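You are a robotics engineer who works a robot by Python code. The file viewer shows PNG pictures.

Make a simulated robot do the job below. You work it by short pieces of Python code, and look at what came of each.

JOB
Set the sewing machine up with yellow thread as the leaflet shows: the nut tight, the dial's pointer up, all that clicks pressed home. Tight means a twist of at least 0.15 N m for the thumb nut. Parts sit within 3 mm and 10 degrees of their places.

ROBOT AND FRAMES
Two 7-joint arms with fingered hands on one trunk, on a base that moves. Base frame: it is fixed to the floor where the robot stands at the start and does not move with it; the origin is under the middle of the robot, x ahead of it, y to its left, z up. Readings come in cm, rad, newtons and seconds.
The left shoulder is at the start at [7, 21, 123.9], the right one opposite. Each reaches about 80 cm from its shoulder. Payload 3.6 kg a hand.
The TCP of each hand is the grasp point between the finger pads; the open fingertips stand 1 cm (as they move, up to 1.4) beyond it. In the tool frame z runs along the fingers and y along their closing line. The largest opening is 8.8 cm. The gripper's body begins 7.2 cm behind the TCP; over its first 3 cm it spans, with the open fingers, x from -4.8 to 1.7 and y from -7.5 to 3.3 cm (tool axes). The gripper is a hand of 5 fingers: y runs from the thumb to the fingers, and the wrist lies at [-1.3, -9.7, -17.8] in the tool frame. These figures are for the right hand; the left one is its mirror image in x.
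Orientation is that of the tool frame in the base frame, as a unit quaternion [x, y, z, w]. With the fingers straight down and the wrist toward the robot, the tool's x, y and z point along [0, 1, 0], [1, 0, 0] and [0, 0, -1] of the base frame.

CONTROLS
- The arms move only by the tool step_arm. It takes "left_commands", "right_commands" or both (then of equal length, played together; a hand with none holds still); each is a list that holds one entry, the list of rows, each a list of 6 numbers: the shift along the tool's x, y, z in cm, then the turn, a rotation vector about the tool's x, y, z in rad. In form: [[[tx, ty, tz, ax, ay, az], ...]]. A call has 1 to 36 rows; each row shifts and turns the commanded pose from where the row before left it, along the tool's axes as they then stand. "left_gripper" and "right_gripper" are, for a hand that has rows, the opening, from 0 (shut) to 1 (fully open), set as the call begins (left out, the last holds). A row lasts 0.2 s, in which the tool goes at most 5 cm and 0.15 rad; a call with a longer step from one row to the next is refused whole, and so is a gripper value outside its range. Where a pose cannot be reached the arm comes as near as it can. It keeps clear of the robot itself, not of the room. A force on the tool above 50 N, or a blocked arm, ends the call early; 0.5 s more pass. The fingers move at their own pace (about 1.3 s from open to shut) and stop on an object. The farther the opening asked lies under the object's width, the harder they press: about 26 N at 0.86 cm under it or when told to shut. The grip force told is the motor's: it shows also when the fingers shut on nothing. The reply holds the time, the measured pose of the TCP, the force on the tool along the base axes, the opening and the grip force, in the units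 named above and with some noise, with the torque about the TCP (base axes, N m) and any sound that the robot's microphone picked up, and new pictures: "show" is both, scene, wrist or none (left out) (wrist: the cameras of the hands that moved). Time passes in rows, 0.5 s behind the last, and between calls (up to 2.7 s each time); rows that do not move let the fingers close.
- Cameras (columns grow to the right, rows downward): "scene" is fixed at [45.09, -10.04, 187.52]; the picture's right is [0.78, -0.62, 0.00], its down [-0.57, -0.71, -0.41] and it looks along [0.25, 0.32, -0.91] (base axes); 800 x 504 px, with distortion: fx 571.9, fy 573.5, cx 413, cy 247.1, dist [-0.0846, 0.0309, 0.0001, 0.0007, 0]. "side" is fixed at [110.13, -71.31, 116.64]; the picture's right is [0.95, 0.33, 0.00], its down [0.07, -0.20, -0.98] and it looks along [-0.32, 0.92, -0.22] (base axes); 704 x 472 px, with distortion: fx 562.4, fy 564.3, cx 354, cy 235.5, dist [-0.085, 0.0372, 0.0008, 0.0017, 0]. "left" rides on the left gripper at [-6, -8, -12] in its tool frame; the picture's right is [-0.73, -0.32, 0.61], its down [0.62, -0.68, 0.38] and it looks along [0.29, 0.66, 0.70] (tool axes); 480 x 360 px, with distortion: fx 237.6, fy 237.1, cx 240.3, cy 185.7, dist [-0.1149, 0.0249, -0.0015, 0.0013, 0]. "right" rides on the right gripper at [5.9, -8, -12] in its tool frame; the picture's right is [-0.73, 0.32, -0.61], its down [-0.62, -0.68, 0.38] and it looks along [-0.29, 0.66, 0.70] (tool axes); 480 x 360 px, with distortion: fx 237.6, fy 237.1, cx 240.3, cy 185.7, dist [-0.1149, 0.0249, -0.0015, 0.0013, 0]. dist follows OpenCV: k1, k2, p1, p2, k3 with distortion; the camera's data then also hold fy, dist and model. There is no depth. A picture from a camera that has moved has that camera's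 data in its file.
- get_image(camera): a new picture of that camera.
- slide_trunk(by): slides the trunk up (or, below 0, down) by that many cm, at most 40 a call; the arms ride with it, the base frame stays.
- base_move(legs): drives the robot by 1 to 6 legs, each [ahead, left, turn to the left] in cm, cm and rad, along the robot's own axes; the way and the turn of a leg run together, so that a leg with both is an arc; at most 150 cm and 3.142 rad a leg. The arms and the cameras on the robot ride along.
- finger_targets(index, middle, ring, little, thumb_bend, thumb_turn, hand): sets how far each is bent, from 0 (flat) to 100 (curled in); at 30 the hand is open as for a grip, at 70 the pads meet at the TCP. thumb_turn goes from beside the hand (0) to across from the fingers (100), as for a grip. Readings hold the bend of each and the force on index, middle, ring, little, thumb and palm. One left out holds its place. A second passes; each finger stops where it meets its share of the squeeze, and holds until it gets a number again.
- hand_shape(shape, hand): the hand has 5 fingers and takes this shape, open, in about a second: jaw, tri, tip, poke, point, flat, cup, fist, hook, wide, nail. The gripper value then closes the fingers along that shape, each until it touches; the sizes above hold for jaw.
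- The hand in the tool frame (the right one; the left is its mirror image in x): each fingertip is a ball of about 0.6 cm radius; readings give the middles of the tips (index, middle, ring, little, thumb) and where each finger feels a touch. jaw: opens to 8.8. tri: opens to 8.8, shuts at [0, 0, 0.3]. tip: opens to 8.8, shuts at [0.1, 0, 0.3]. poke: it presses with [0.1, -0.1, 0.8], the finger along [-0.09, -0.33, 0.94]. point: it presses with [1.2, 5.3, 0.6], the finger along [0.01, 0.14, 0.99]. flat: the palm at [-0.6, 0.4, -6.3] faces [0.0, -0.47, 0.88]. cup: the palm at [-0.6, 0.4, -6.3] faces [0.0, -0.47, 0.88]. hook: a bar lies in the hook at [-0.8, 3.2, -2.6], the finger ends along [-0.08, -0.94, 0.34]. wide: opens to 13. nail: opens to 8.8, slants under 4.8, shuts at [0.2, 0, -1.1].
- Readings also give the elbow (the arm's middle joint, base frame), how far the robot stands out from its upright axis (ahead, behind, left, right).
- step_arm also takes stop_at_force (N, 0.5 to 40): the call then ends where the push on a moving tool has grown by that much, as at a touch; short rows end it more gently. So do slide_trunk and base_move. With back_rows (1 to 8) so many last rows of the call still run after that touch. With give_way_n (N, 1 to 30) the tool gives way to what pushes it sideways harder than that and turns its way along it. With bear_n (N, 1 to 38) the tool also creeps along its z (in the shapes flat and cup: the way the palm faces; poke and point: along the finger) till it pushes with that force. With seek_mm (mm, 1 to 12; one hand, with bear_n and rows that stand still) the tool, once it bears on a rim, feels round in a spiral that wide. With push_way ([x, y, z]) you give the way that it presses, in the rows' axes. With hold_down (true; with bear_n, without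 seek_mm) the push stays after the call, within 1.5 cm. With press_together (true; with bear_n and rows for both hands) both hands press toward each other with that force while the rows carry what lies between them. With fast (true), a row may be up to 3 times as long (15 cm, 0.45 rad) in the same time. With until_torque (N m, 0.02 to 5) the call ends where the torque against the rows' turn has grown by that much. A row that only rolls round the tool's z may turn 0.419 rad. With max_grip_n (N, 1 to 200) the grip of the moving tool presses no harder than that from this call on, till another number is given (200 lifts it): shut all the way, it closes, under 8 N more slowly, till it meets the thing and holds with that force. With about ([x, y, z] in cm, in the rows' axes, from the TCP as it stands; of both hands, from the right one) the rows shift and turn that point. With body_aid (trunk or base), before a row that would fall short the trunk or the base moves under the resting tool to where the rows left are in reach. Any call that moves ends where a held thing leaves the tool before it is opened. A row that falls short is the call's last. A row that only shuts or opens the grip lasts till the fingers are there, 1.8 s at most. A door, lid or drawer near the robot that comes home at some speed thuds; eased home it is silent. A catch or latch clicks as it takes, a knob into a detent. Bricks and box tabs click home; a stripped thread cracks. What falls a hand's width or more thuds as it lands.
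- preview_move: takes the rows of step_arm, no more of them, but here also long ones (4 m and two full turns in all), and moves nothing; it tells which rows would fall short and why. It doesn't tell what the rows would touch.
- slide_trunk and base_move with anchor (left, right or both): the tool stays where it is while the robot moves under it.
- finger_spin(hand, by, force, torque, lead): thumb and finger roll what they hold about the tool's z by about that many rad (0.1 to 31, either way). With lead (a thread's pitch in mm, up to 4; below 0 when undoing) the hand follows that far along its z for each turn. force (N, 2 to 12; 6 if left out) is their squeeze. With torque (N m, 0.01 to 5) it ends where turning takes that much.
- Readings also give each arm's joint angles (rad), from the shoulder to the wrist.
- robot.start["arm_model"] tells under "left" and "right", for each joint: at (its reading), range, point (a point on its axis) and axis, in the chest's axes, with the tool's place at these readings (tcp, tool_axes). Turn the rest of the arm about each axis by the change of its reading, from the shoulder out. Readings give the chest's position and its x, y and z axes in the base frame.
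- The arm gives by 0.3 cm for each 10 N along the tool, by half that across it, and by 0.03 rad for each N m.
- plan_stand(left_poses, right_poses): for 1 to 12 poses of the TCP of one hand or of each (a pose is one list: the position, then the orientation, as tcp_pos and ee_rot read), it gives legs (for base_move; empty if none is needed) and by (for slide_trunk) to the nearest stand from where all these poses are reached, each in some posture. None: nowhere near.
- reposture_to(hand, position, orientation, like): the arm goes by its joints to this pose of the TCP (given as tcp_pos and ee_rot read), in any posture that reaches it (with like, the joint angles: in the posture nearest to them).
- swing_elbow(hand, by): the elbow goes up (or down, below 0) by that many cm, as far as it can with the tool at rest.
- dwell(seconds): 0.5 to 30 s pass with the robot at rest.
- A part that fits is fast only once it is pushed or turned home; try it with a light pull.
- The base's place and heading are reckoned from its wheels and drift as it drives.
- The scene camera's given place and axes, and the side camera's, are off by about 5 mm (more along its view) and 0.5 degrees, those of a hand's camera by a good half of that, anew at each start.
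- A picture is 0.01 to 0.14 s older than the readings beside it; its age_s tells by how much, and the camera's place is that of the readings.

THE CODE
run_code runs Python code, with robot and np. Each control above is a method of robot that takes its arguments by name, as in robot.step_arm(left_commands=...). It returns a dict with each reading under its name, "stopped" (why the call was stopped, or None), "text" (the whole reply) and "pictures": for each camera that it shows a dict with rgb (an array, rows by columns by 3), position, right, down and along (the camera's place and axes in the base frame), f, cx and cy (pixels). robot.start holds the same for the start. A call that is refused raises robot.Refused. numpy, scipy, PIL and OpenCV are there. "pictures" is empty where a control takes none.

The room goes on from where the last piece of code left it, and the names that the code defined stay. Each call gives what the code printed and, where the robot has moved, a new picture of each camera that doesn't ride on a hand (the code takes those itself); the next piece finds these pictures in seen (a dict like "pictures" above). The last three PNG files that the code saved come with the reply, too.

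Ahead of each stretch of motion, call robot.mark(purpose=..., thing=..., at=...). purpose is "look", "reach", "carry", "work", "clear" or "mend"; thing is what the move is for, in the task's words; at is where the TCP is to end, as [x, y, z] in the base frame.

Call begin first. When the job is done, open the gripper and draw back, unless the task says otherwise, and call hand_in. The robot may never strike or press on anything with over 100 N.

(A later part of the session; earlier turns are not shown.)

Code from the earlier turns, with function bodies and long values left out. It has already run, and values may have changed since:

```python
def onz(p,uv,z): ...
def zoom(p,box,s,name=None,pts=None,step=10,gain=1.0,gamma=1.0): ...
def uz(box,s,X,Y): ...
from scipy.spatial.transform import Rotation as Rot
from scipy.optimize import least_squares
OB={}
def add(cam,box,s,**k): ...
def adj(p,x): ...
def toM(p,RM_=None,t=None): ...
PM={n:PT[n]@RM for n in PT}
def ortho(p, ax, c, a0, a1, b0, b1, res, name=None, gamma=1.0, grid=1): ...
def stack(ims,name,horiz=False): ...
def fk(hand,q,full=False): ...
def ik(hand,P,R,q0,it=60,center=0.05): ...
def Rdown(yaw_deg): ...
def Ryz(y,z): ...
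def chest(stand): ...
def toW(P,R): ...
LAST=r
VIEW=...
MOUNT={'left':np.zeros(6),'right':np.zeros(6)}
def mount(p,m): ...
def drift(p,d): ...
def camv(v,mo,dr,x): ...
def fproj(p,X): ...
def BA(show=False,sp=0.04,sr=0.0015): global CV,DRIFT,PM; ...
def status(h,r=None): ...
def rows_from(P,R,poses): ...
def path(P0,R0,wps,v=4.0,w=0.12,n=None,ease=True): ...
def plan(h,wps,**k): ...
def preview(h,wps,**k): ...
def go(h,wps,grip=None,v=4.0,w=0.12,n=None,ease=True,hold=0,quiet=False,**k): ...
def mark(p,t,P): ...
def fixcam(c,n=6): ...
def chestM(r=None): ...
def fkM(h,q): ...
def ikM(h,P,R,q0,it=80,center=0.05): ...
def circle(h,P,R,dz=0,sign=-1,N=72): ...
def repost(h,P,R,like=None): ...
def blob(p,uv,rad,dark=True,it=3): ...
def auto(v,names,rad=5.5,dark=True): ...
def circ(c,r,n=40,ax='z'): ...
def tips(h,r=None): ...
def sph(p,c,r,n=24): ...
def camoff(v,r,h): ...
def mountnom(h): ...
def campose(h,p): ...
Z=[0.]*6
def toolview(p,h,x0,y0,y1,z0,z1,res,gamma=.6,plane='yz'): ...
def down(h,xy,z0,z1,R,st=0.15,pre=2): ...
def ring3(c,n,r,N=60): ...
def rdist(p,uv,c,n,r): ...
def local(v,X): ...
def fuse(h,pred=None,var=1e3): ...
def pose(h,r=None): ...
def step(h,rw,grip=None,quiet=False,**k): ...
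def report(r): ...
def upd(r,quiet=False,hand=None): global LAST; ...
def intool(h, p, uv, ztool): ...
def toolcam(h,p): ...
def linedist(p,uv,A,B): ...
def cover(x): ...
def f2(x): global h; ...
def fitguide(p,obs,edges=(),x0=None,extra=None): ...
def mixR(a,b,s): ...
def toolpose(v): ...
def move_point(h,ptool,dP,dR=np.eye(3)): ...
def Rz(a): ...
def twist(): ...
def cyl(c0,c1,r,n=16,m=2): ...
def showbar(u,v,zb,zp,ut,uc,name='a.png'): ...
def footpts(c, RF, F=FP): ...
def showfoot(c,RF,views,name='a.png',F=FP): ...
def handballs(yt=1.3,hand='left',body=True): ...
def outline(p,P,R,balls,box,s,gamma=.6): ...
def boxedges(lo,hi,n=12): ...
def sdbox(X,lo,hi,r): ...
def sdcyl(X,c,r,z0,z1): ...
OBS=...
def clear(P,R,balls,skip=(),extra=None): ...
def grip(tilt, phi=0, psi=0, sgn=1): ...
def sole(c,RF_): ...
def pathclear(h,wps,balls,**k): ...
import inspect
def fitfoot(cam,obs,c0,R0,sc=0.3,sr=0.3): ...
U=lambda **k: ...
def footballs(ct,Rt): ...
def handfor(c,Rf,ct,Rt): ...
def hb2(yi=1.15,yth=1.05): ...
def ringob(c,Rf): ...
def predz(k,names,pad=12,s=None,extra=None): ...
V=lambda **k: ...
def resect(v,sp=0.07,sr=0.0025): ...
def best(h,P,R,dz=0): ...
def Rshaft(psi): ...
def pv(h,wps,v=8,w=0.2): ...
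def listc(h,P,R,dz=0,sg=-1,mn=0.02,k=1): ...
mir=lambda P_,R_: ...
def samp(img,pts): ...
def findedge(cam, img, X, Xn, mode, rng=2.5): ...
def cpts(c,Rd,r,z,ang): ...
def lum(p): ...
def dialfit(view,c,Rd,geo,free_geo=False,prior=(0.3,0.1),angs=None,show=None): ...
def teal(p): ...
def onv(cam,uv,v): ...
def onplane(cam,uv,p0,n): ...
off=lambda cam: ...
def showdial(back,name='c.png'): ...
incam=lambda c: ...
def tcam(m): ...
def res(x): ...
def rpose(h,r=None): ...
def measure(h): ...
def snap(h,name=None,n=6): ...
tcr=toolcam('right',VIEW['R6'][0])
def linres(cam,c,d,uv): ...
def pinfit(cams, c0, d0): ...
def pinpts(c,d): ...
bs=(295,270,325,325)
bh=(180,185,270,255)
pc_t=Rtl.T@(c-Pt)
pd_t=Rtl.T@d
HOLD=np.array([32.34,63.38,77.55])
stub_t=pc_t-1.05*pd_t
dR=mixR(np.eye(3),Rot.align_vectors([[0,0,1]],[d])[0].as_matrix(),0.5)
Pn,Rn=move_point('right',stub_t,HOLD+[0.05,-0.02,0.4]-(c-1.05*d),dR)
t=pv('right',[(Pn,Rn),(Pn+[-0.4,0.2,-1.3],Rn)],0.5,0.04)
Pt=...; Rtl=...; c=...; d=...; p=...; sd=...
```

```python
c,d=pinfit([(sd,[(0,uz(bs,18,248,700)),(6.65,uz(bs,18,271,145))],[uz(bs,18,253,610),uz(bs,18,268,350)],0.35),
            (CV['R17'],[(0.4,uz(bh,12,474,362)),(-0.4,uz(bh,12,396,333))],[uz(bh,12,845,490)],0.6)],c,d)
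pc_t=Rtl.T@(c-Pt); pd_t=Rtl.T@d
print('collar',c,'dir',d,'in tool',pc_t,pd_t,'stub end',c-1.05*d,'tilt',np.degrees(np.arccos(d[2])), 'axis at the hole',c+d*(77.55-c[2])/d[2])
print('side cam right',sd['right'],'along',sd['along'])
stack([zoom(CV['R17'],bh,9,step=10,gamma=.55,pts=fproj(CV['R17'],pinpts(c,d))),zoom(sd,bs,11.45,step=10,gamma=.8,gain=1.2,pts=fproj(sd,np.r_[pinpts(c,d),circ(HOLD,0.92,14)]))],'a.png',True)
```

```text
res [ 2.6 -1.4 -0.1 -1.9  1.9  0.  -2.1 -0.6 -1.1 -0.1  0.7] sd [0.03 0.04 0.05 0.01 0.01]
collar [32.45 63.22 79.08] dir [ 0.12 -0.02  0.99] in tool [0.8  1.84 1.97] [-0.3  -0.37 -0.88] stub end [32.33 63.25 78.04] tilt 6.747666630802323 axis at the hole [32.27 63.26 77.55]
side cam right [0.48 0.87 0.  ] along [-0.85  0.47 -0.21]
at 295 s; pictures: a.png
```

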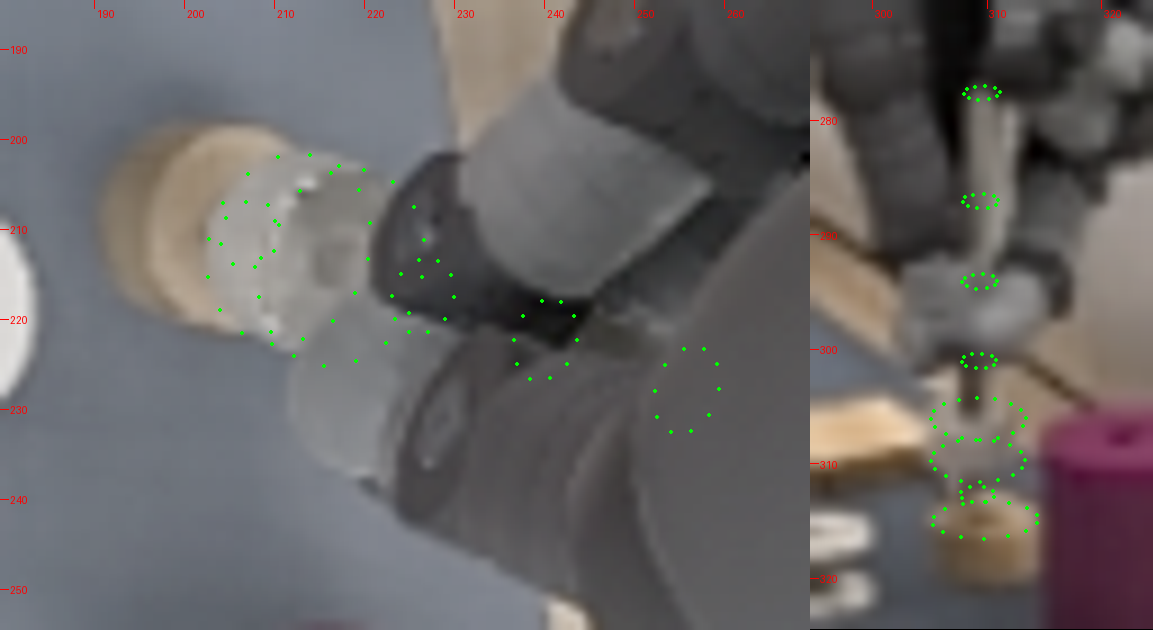

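```python
P,R=pose('right')
ps=[(P+np.array(a),R) for a in [(0.06,0.16,-0.08),(0.06,0.17,-0.3),(0.04,0.17,-0.55),(0.0,0.18,-0.8),(-0.12,0.2,-1.0),(-0.26,0.22,-1.2),(-0.33,0.23,-1.32)]]
mark('mend','spool pin',ps[-1][0])
r=step('right',rows_from(P,R,ps),stop_at_force=2)
p=snap('right','R18',n=10); sd=fixcam('side',14)
auto('R18',['wbob','pspool','pbob'],rad=7); resect('R18',sp=0.1); Pt,Rtl=toolpose('R18'); print(Pt,pose('right')[0])
c=HOLD+[0,0,0.42]; d=np.array([0,0,1.])
stack([zoom(CV['R18'],bh,9,step=10,gamma=.55,pts=fproj(CV['R18'],pinpts(c,d))),zoom(sd,bs,11.45,step=10,gamma=.8,gain=1.2,pts=fproj(sd,pinpts(c,d)))],'a.png',True)
stack([zoom(CV['R18'],bh,9,step=10,gamma=.55),zoom(sd,bs,11.45,step=10,gamma=.8,gain=1.2)],'b.png',True)
print([l for l in r['text'].split('\n') if 'right_touch' in l])
```

```text
right P [33.05 62.64 80.37] y [-0.521, 0.801, -0.295] z [0.355, -0.11, -0.928] F [-0.77  0.12  1.8 ] M [0.03 0.03 0.  ] w 0.01 grip 7.4 ff [0.5, 0.2, 0.1, 0.0, 0.0, 0.1] q [0.8, 0.29, -1.61, 1.47, 0.41, -1.17, 0.77]
  t=296.8 stopped: None []
  meas-pred [-0.05  0.03  0.05]
wbob [-0.9  0.1] pspool [-1.1  0.3] pbob [-0.9 -0. ] 
R18 [-0.    0.04  0.04  0.02 -0.02  0.05] rms 0.09 []
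[33.01 62.72 80.4 ] [33.05 62.64 80.37]
['right_touch: [[0.22, 0.69, -0.84], -, -, -, -]']
at 297 s; pictures: scene, side, a.png, b.png
```

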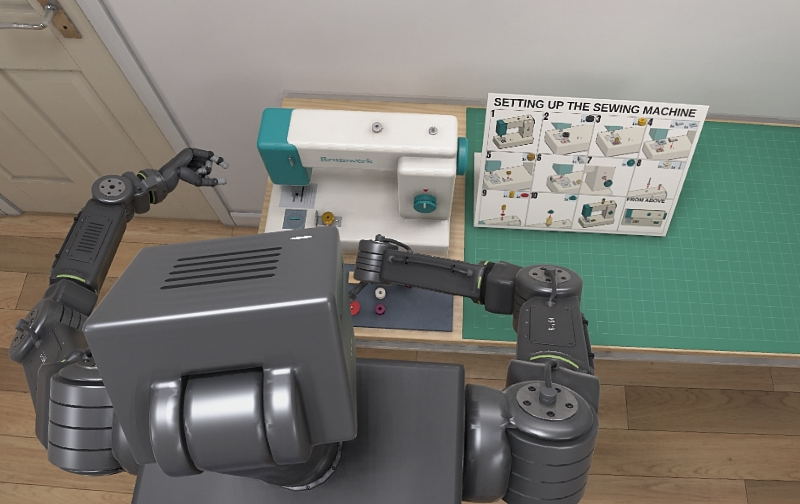

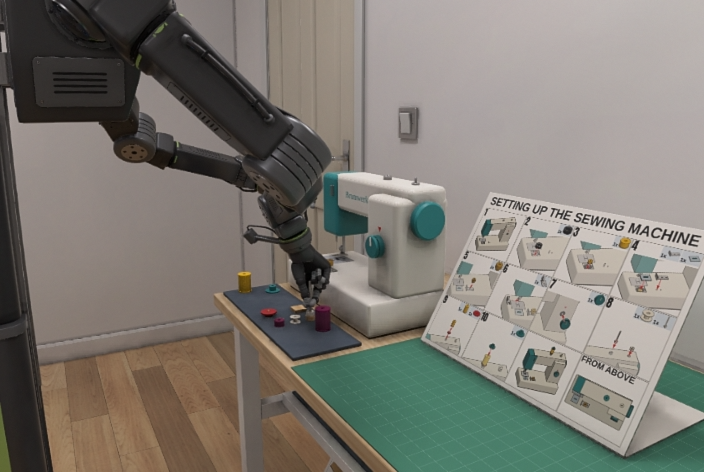

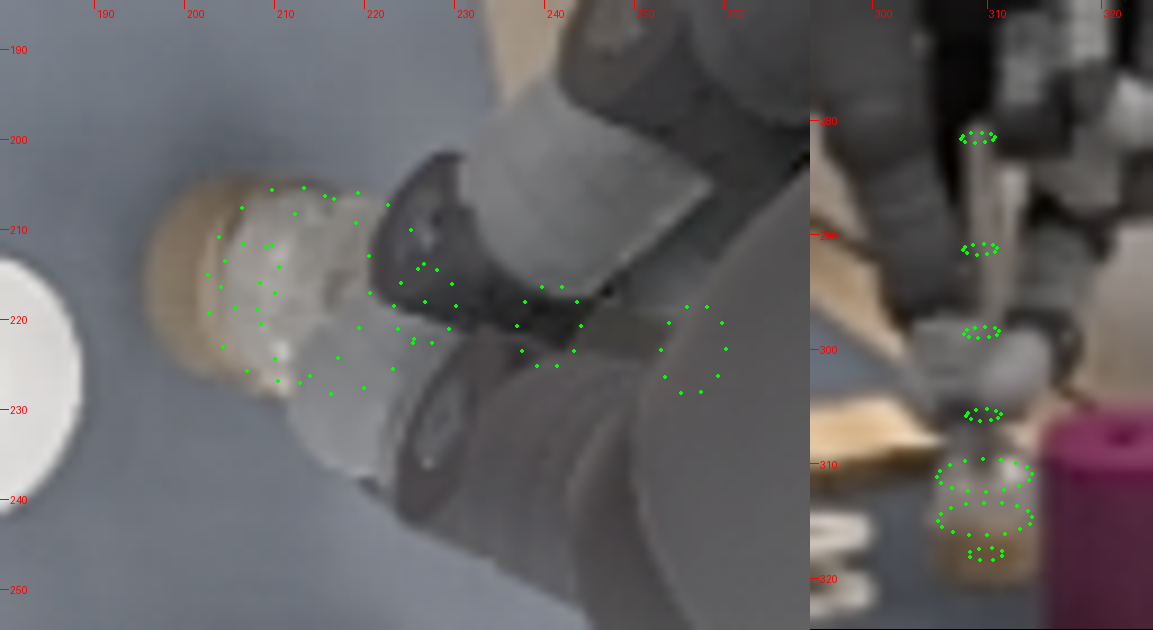

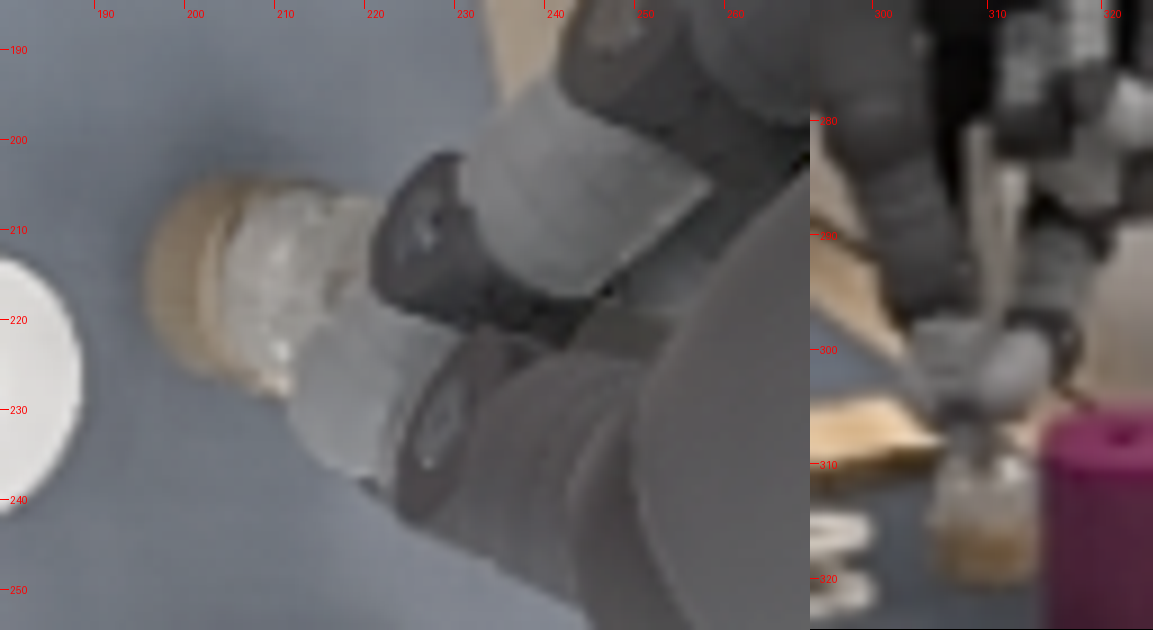

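```python
r=step('right',[Z],grip=0.36)
p=snap('right','R19',n=10); sd=fixcam('side',14)
auto('R19',['wbob','pspool','pbob'],rad=7); resect('R19',sp=0.1); Pt,Rtl=toolpose('R19'); print(Pt,pose('right')[0])
stack([zoom(CV['R19'],bh,9,step=10,gamma=.55,pts=fproj(CV['R19'],pinpts(c,d))),zoom(sd,bs,11.45,step=10,gamma=.8,gain=1.2,pts=fproj(sd,pinpts(c,d)))],'a.png',True)
print(np.round(LAST['right_fingertips'],2))
```

```text
right P [33.03 62.64 80.38] y [-0.522, 0.801, -0.294] z [0.355, -0.11, -0.928] F [-0.01 -0.14  1.3 ] M [0.03 0.04 0.02] w 3.47 grip 0.0 ff [4.9, 2.7, 0.0, 0.0, 0.0, 0.1] q [0.8, 0.29, -1.61, 1.47, 0.41, -1.17, 0.77]
  t=298.5 stopped: None []
  meas-pred [-0.05  0.01  0.02]
wbob [-1.2  2.9] pspool [ -3.7 -10. ] pbob [-2.3 -9.5] 
R19 [ 0.43 -0.1   0.33  0.02 -0.14 -0.09] rms 4.47 [('wbob', [-1.1, -10.7]), ('pspool', [0.3, 1.6])]
[33.5  62.56 80.65] [33.03 62.64 80.38]
[[ 0.68  2.3   0.36]
 [-0.78  2.42  0.37]
 [-2.13 -0.64 -4.8 ]
 [-2.89 -0.63 -5.21]
 [ 0.03 -2.27  0.21]]
at 299 s; pictures: scene, side, a.png
```

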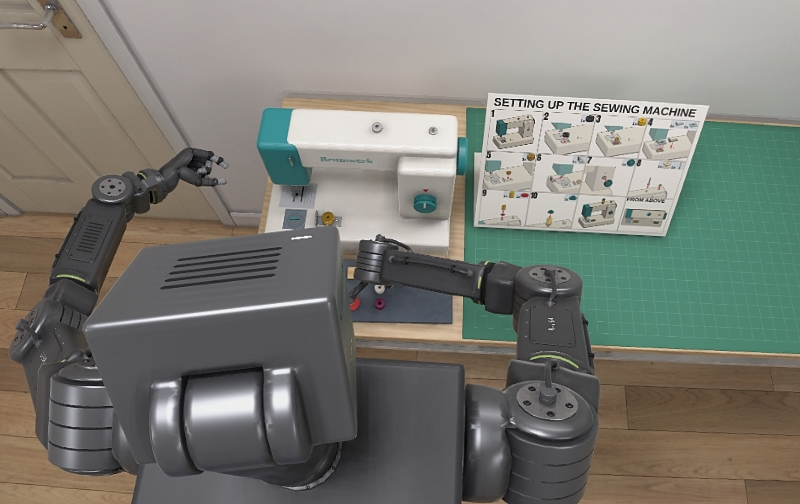

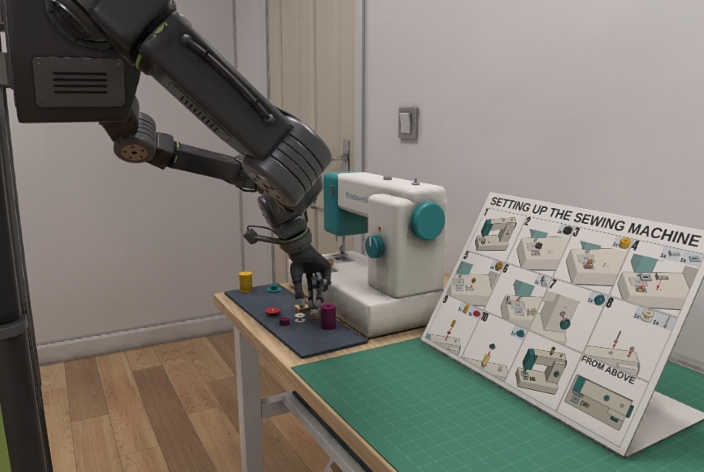

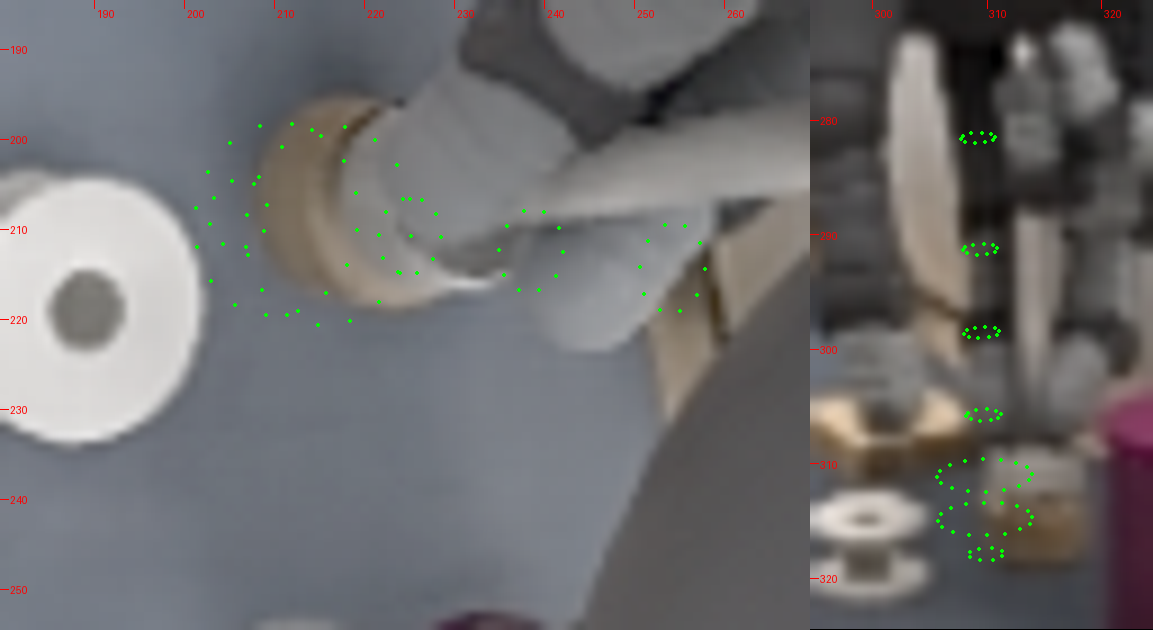

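```python
for n in list(OB):
    OB[n].pop('R19',None)
p=mount(VIEW['R19'][0],MOUNT['right']); CV['R19']=adj(p,np.r_[pose('right')[0]*0.5+toolpose('R18')[0]*0.5-(p['position']-pose('right')[1]@tcr['position']),0,0,0])
zoom(CV['R19'],(0,0,480,360),2.5,'a.png',step=20,gamma=.8,pts=fproj(CV['R19'],np.array([PM[n] for n in ('cap','yspool','felt','wbob','pspool','pbob','matBL','matBR','matFL','wFL','wFR','npFR')])))
zoom(CV['R19'],(195,160,315,250),9,'b.png',step=10,gamma=.55)
zoom(sd,(215,255,385,375),7,'c.png',step=10,gamma=.8,pts=fproj(sd,np.array([PM[n] for n in ('cap','yspool','felt','wbob','pspool','pbob','matBR','matFR','matFL')])))
print([l for l in LAST['text'].split('\n') if 'right_touch' in l])
```

```text
['right_touch: [[0.47, 2.51, 0.43], [-0.38, 2.75, -0.05], -, -, -]']
at 299 s; pictures: a.png, b.png, c.png
```

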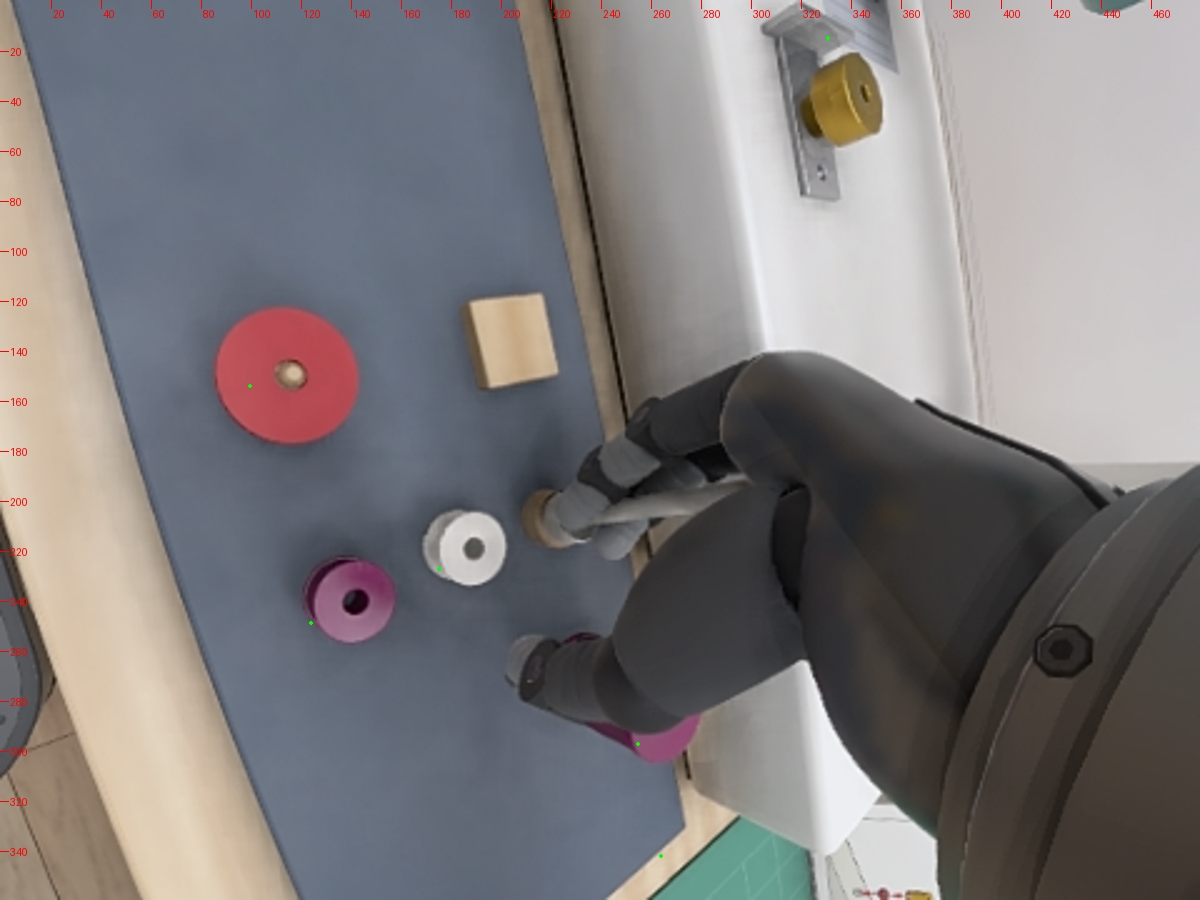

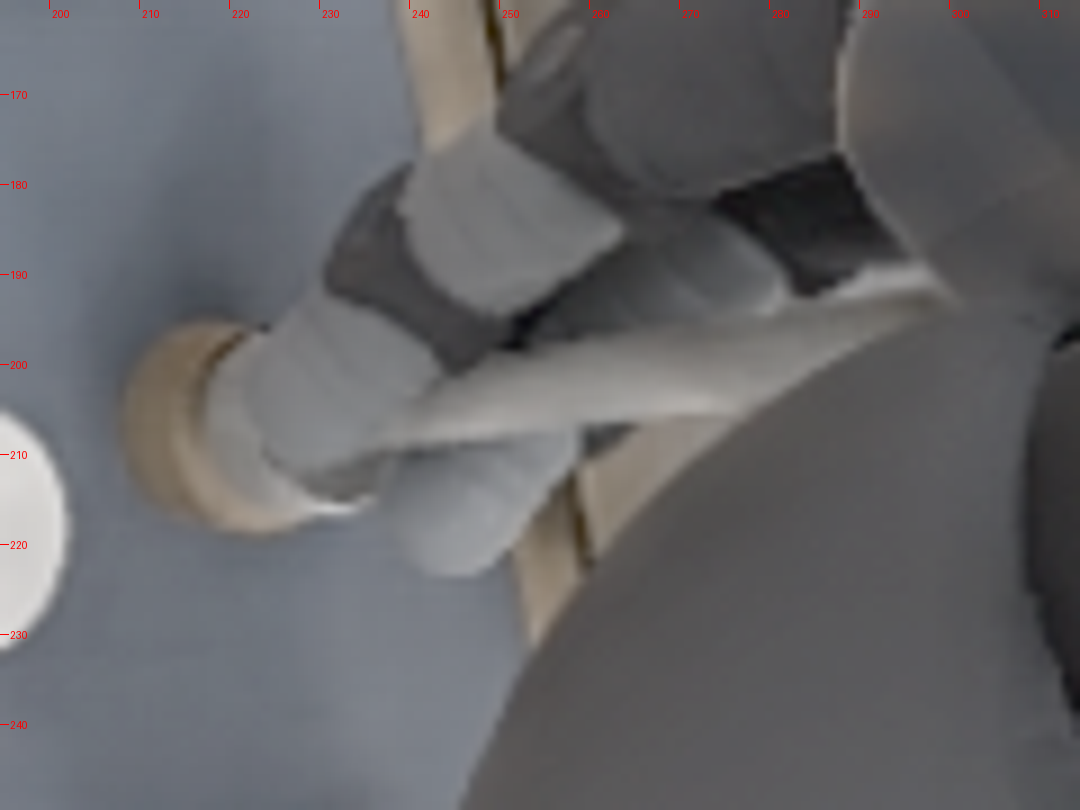

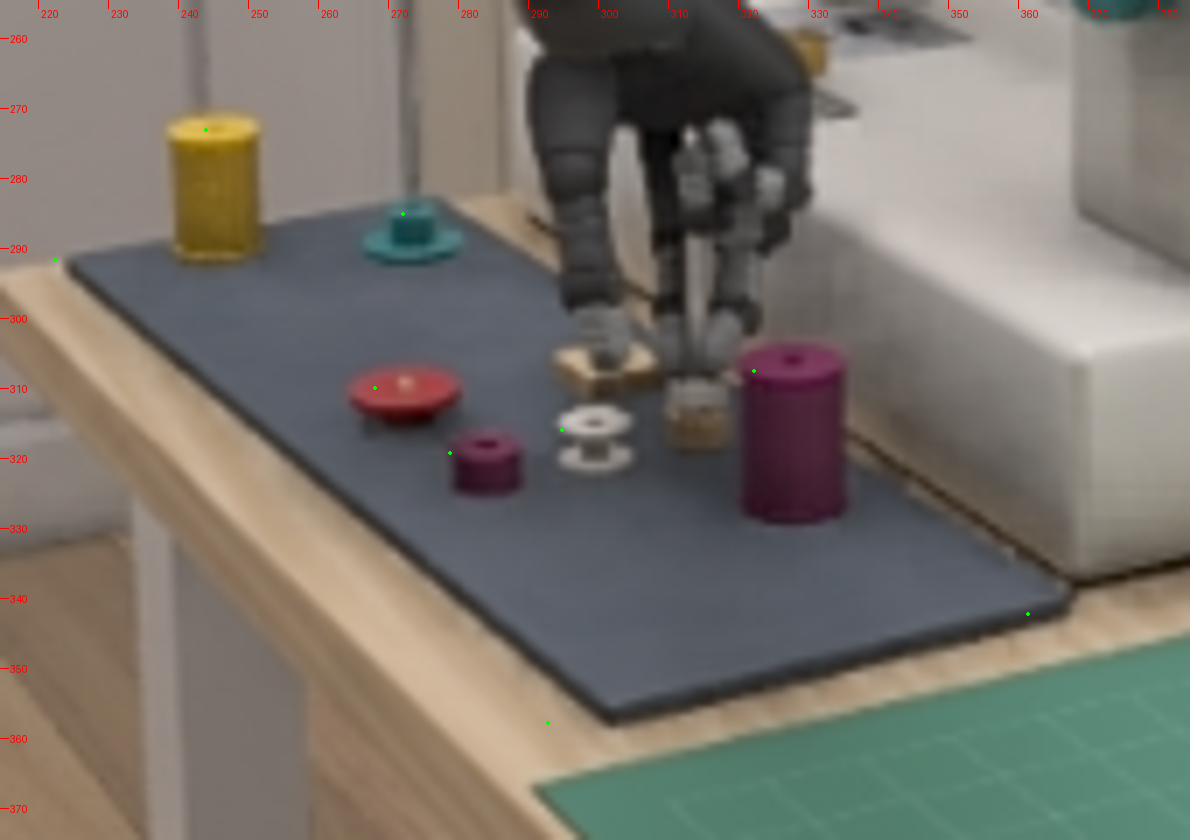

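```python
b_=LAST['right_bend']; print(b_)
mark('mend','spool pin',pose('right')[0])
r=upd(robot.finger_targets(index=b_[0]-13,middle=b_[1]+4,hand='right'),True); status('right'); report(r)
print(LAST['right_bend'],np.round(LAST['right_fingertips'],2)[[0,1,4]],[l for l in LAST['text'].split('\n') if 'right_touch' in l])
p=snap('right','R20',n=10); sd=fixcam('side',14)
zoom(p,(195,160,315,250),9,'b.png',step=10,gamma=.55)
zoom(sd,(215,255,385,375),7,'c.png',step=10,gamma=.8,pts=fproj(sd,np.array([PM[n] for n in ('cap','yspool','felt','wbob','pspool','pbob','matBR','matFR','matFL')])))
```

```text
[54.0, 53.0, 95.0, 96.0, 55.0, 100.0]
right P [33.03 62.64 80.38] y [-0.522, 0.801, -0.294] z [0.355, -0.11, -0.928] F [-0.17 -0.41 -0.1 ] M [-0.01  0.02  0.03] w 3.96 grip 0.1 ff [0.0, 0.1, 0.0, 0.1, 0.1, 0.0] q [0.8, 0.29, -1.61, 1.47, 0.41, -1.17, 0.77]
  t=300.4 stopped: None []
[47.0, 56.0, 95.0, 96.0, 55.0, 100.0] [[ 0.89  3.03  0.28]
 [-0.94  2.2   0.33]
 [ 0.03 -2.27  0.21]] []
at 301 s; pictures: scene, side, b.png, c.png
```

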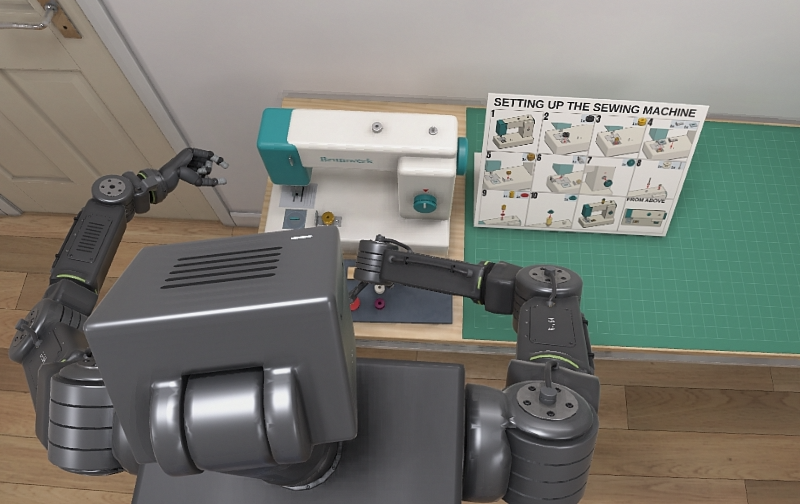

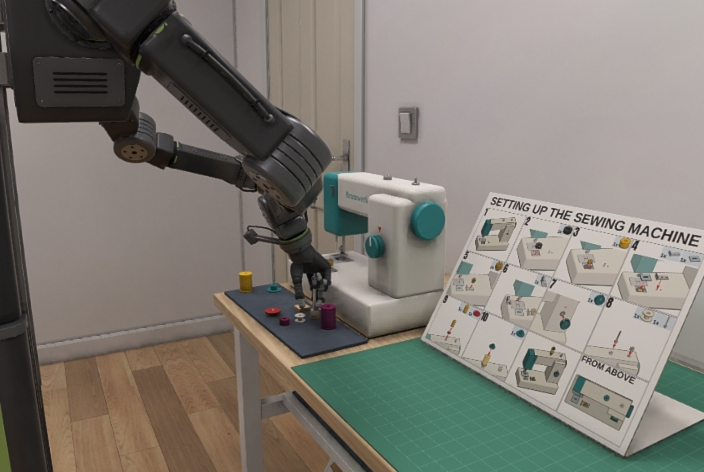

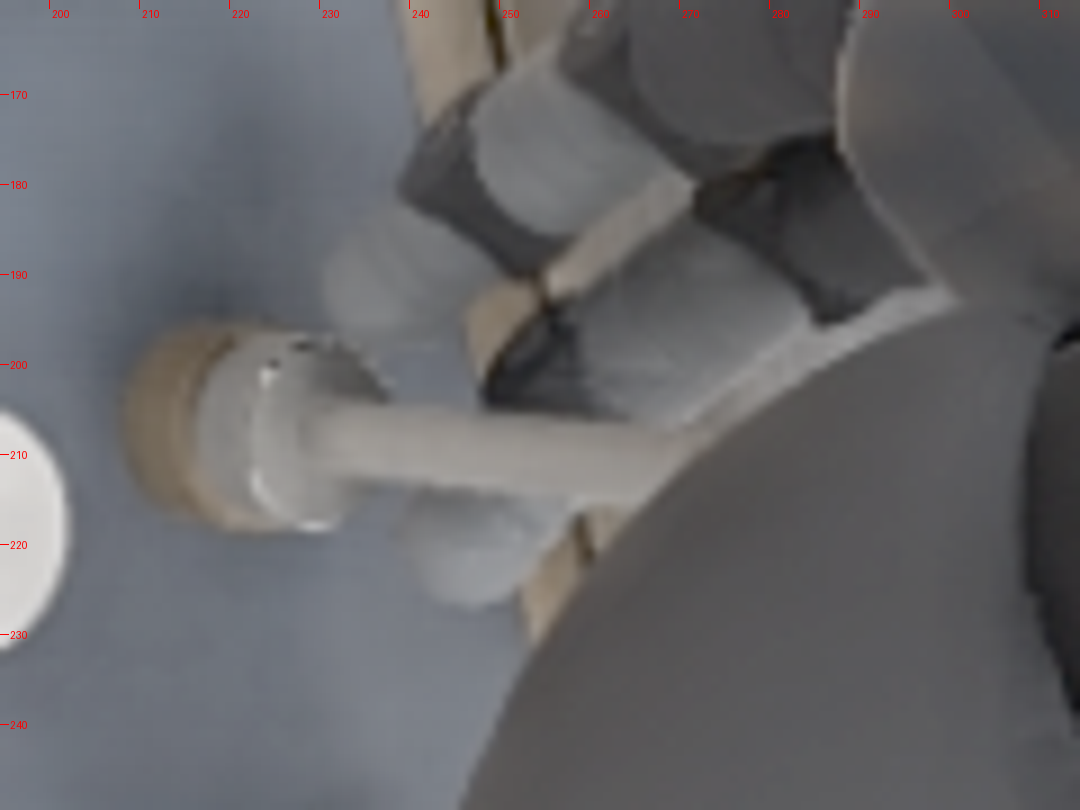

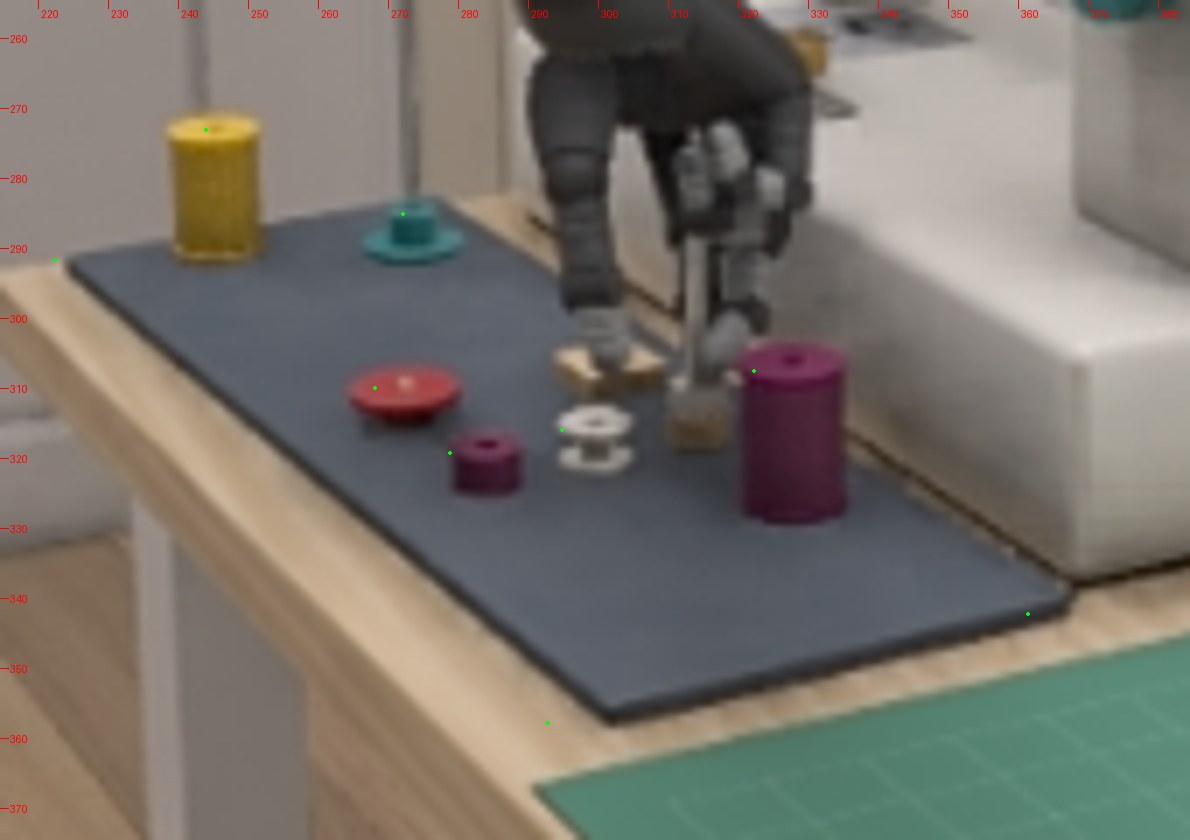

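```python
cam=dict(CV['R18']); cam['rgb']=p['rgb']; CV['R20']=cam
obs={'wbob':blob(cam,(189,218.7),8),'pbob':blob(cam,(142,240),8),'felt':uz((0,0,480,360),2.5,291,374),'matBR':uz((0,0,480,360),2.5,686,828)}
bS=(215,255,385,375)
obs_s={'cap':uz(bS,7,413,213),'yspool':uz(bS,7,215,128),'pspool':uz(bS,7,793,360),'wbob':uz(bS,7,595,422),'pbob':uz(bS,7,486,445),'matFL':uz(bS,7,66,259),'matFR':uz(bS,7,612,711)}
def matT(x,X): X=np.array(X); return (X-[32,60,0])@Rz(x[2]).T+[32+x[0],60+x[1],0]
f=lambda x:np.r_[np.concatenate([(fproj(cam,matT(x,PM[n]))-uv)/0.5 for n,uv in obs.items()]),np.concatenate([(fproj(sd,matT(x,PM[n]))-uv)/0.4 for n,uv in obs_s.items()])]
s=least_squares(f,np.zeros(3),loss='soft_l1'); MT=s.x; print(MT,f(MT).round(1))
for n in ('cap','yspool','felt','wbob','pspool','pbob','matBL','matBR','matFL','matFR'):
    PM[n+'2']=matT(MT,PM[n]); OB[n+'2']={}; print(n,PM[n+'2'],'moved %.1f'%np.linalg.norm(PM[n+'2']-PM[n]))
HOLD2=matT(MT,HOLD); print(HOLD2)
c=HOLD2+[0,0,0.42]; d=np.array([0,0,1.])
zoom(cam,(195,160,315,250),9,'b.png',step=10,gamma=.55,pts=fproj(cam,pinpts(c,d)))
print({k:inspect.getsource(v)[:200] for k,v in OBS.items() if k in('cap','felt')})
```

```text
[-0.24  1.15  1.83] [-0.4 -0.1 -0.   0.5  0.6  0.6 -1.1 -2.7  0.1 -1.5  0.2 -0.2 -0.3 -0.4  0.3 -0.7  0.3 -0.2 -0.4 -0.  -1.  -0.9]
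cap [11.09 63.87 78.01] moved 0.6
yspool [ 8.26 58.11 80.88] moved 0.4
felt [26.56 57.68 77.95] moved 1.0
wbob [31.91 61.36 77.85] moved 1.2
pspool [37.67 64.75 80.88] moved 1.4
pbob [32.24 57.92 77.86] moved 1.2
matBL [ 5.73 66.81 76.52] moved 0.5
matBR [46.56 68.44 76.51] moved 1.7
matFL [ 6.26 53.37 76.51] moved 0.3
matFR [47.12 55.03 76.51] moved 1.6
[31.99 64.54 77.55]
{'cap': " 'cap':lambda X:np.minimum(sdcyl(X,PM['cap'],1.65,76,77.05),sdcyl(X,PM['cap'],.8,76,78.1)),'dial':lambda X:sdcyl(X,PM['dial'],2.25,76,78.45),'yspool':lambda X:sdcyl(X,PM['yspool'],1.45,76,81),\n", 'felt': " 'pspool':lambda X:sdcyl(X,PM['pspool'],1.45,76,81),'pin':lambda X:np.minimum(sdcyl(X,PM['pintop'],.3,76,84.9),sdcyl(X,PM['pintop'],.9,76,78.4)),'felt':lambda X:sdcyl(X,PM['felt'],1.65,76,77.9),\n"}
at 301 s; pictures: b.png
```

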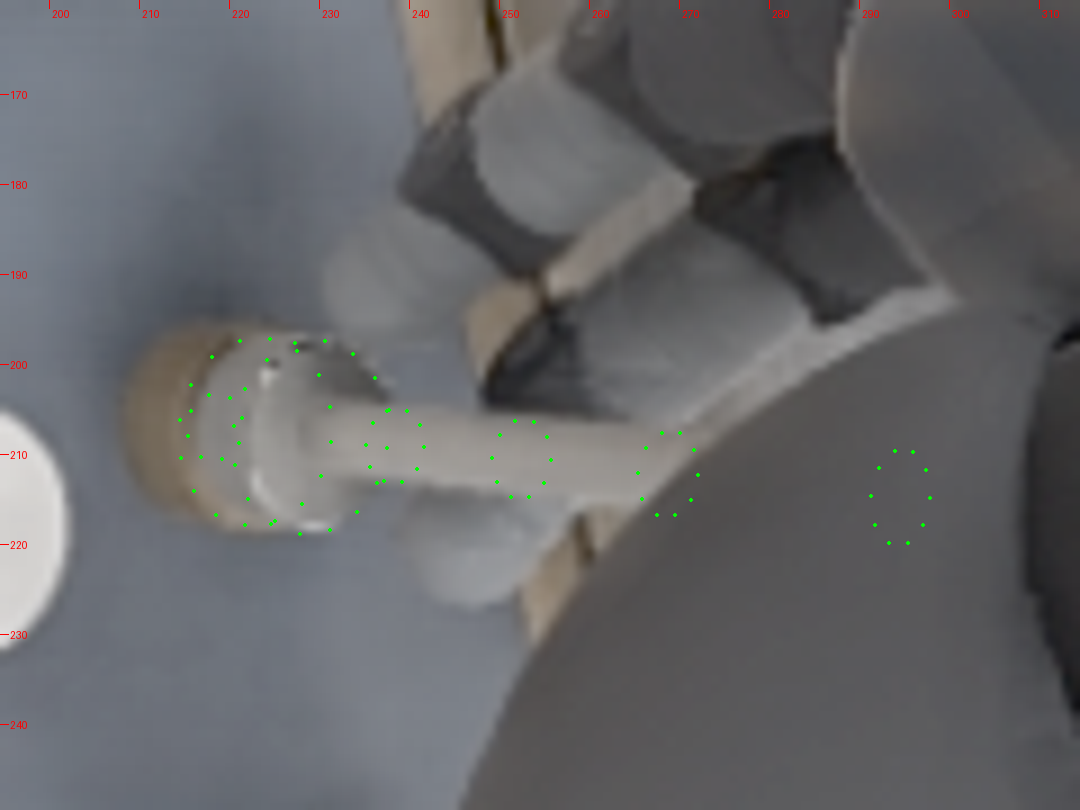

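```python
OBS.pop('dial')
OBS['cap']=lambda X:np.minimum(sdcyl(X,PM['cap2'],1.65,76,77.05),sdcyl(X,PM['cap2'],.8,76,78.1))
OBS['yspool']=lambda X:sdcyl(X,PM['yspool2'],1.45,76,81)
OBS['pspool']=lambda X:sdcyl(X,PM['pspool2'],1.45,76,81)
OBS['felt']=lambda X:sdcyl(X,PM['felt2'],1.65,76,77.9)
OBS['wbob']=lambda X:sdcyl(X,PM['wbob2'],1.05,76,77.9)
OBS['pbob']=lambda X:sdcyl(X,PM['pbob2'],1.05,76,77.9)
PED=matT(MT,(27,63.3,77)); OBS['ped']=lambda X:sdbox(X,PED+[-1.3,-1.3,-1],PED+[1.3,1.3,0.7],0.05)
OBS['pin']=lambda X:np.minimum(sdcyl(X,HOLD2,.3,76,84.7),sdcyl(X,HOLD2,.92,76,78.4))
def triballs(yt,hand='right',xi=0.7,yi=None,ym=None):
    o=[]
    def chain(c):
        for (a,ra),(b,rb) in zip(c[:-1],c[1:]):
            for s in np.linspace(0,1,max(2,int(np.linalg.norm(np.array(a)-b)/0.3))): o.append(np.r_[np.array(a)*(1-s)+np.array(b)*s,ra*(1-s)+rb*s])
    for x,y in ((xi,yi or yt),(-xi,ym or yt)):
        dd=y-1.3; chain([((x,y,0.32),.55),((x,2.15+.8*dd,-0.65),.62),((x,3.0+.45*dd,-2.5),.72),((x*1.1,2.6,-6.6),.85)])
    b=handballs(yt,'right'); keep=~(((b[:,1]>0.9)&(b[:,2]>-6.7)&(b[:,0]>-1.0))|((np.abs(b[:,0]+0.75)<0.1)&(b[:,2]>-4.4)))
    o=np.r_[np.array(o),b[keep]]
    if hand=='left': o[:,0]*=-1
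    return o
P,R=pose('right'); dl=P-toolpose('R18')[0]; print(dl)
RP=Rdown(128)
PC=np.array([HOLD2[0],HOLD2[1]+0.02,0])-RP@np.array([0,-0.08,0])+dl*[.5,.5,0]
w=[(P+R@[0,0.9,-0.25],mixR(R,RP,0.25)),(PC+[0,0,79.9],RP)]
Bt=triballs(2.25,xi=0.92,yi=3.03,ym=2.2)
ps=[(P,R)]+path(P,R,w,v=0.3,w=0.04,ease=False)
for a,b in ps: cc=clear(a-dl*.5,b,Bt); print({k:round(float(v),2) for k,v in cc[2].items() if v<1.2})
for z in (79.3,78.4): cc=clear(PC+[0,0,z]-dl*.5,RP,triballs(1.9)); print(z,{k:round(float(v),2) for k,v in cc[2].items() if v<1.2})
```

```text
[ 0.03 -0.07 -0.02]
{'pin': -0.07}
{'pin': -0.04}
{'pin': 0.06}
{'bed': 1.14, 'pin': 0.25}
{'bed': 0.97, 'pin': 0.36}
{'bed': 0.81, 'pin': 0.45}
{'bed': 0.67, 'pin': 0.54}
{'bed': 0.53, 'pin': 0.65}
{'bed': 0.41, 'pin': 0.77}
{'bed': 0.29, 'pin': 0.9}
{'bed': 0.19, 'pin': 1.03}
{'bed': 0.11, 'pin': 1.05}
79.3 {'bed': 0.35, 'pin': 0.41, 'wbob': 0.78}
78.4 {'bed': 0.35, 'mat': 0.66, 'pin': -0.02, 'wbob': 0.33}
at 301 s; pictures: none, as the robot has not moved
```

```python
mark('mend','spool pin',PC+[0,0,78.4])
w1=[(P+R@[0,0.7,-0.2],mixR(R,RP,0.15)),(P+R@[0,1.55,-0.3],mixR(R,RP,0.5))]
for a,b in path(P,R,w1,v=0.3,w=0.04,ease=False): cc=clear(a-dl*.5,b,Bt); print({k:round(float(v),2) for k,v in cc[2].items() if v<1.2},end=' ')
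print()
r=go('right',w1,n=4)
P,R=pose('right'); print('rod in tool at tips',R.T@(np.array([HOLD2[0],HOLD2[1],P[2]-0.6])-P))
r=go('right',[(PC+[0,0,79.5],RP)],grip=0.29,n=4,hold=1)
p=snap('right','R21',n=10); sd=fixcam('side',10)
for n in ('wbob2','pspool2','pbob2'): 
    g=fproj(p,PM[n]); OB[n]['R21']=blob(p,g,7); print(n,np.array(OB[n]['R21'])-g)
resect('R21',sp=0.1); Pt,Rtl=toolpose('R21'); print(Pt,pose('right')[0],Rtl.T@(c-Pt))
zoom(CV['R21'],(170,180,290,290),8,'a.png',step=10,gamma=.6,pts=fproj(CV['R21'],pinpts(c,d)))
print(np.round(LAST['right_fingertips'],2)[[0,1,4]])
```

```text
{'pin': -0.03} {'pin': 0.09} {'bed': 1.12, 'pin': 0.27} {'bed': 0.94, 'pin': 0.31} {'bed': 0.78, 'pin': 0.37} {'bed': 0.62, 'pin': 0.46} 
right P [32.14 63.88 80.2 ] y [-0.581, 0.8, -0.154] z [0.182, -0.056, -0.982] F [ 0.07  0.07 -0.2 ] M [0.01 0.02 0.  ] w 4.43 grip 0.1 ff [0.1, 0.0, 0.1, 0.0, 0.0, 0.0] q [0.76, 0.36, -1.57, 1.49, 0.36, -0.96, 0.79]
  t=302.3 stopped: None []
  meas-pred [ 0.05 -0.09 -0.  ]
rod in tool at tips [-0.21  0.71  0.52]
right P [31.99 64.6  79.5 ] y [-0.615, 0.789, 0.001] z [-0.0, 0.001, -1.0] F [ 0.21 -1.15 -0.4 ] M [0.05 0.   0.02] w 2.64 grip 0.2 ff [0.1, 1.1, 0.0, 0.0, 0.0, 0.0] q [0.71, 0.43, -1.54, 1.48, 0.28, -0.69, 0.84]
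  t=304.0 stopped: None []
  meas-pred [ 0.08  0.04 -0.  ]
wbob2 [0.84 0.92]
pspool2 [0.97 1.3 ]
pbob2 [1.19 0.75]
R21 [-0.06 -0.02 -0.02 -0.02  0.01  0.08] rms 0.17 []
[31.9  64.64 79.48] [31.99 64.6  79.5 ] [-0.01 -0.14  1.51]
[[ 0.74  1.89  0.32]
 [-0.83  1.76  0.33]
 [ 0.09 -1.87  0.27]]
at 304 s; pictures: scene, side, a.png
```

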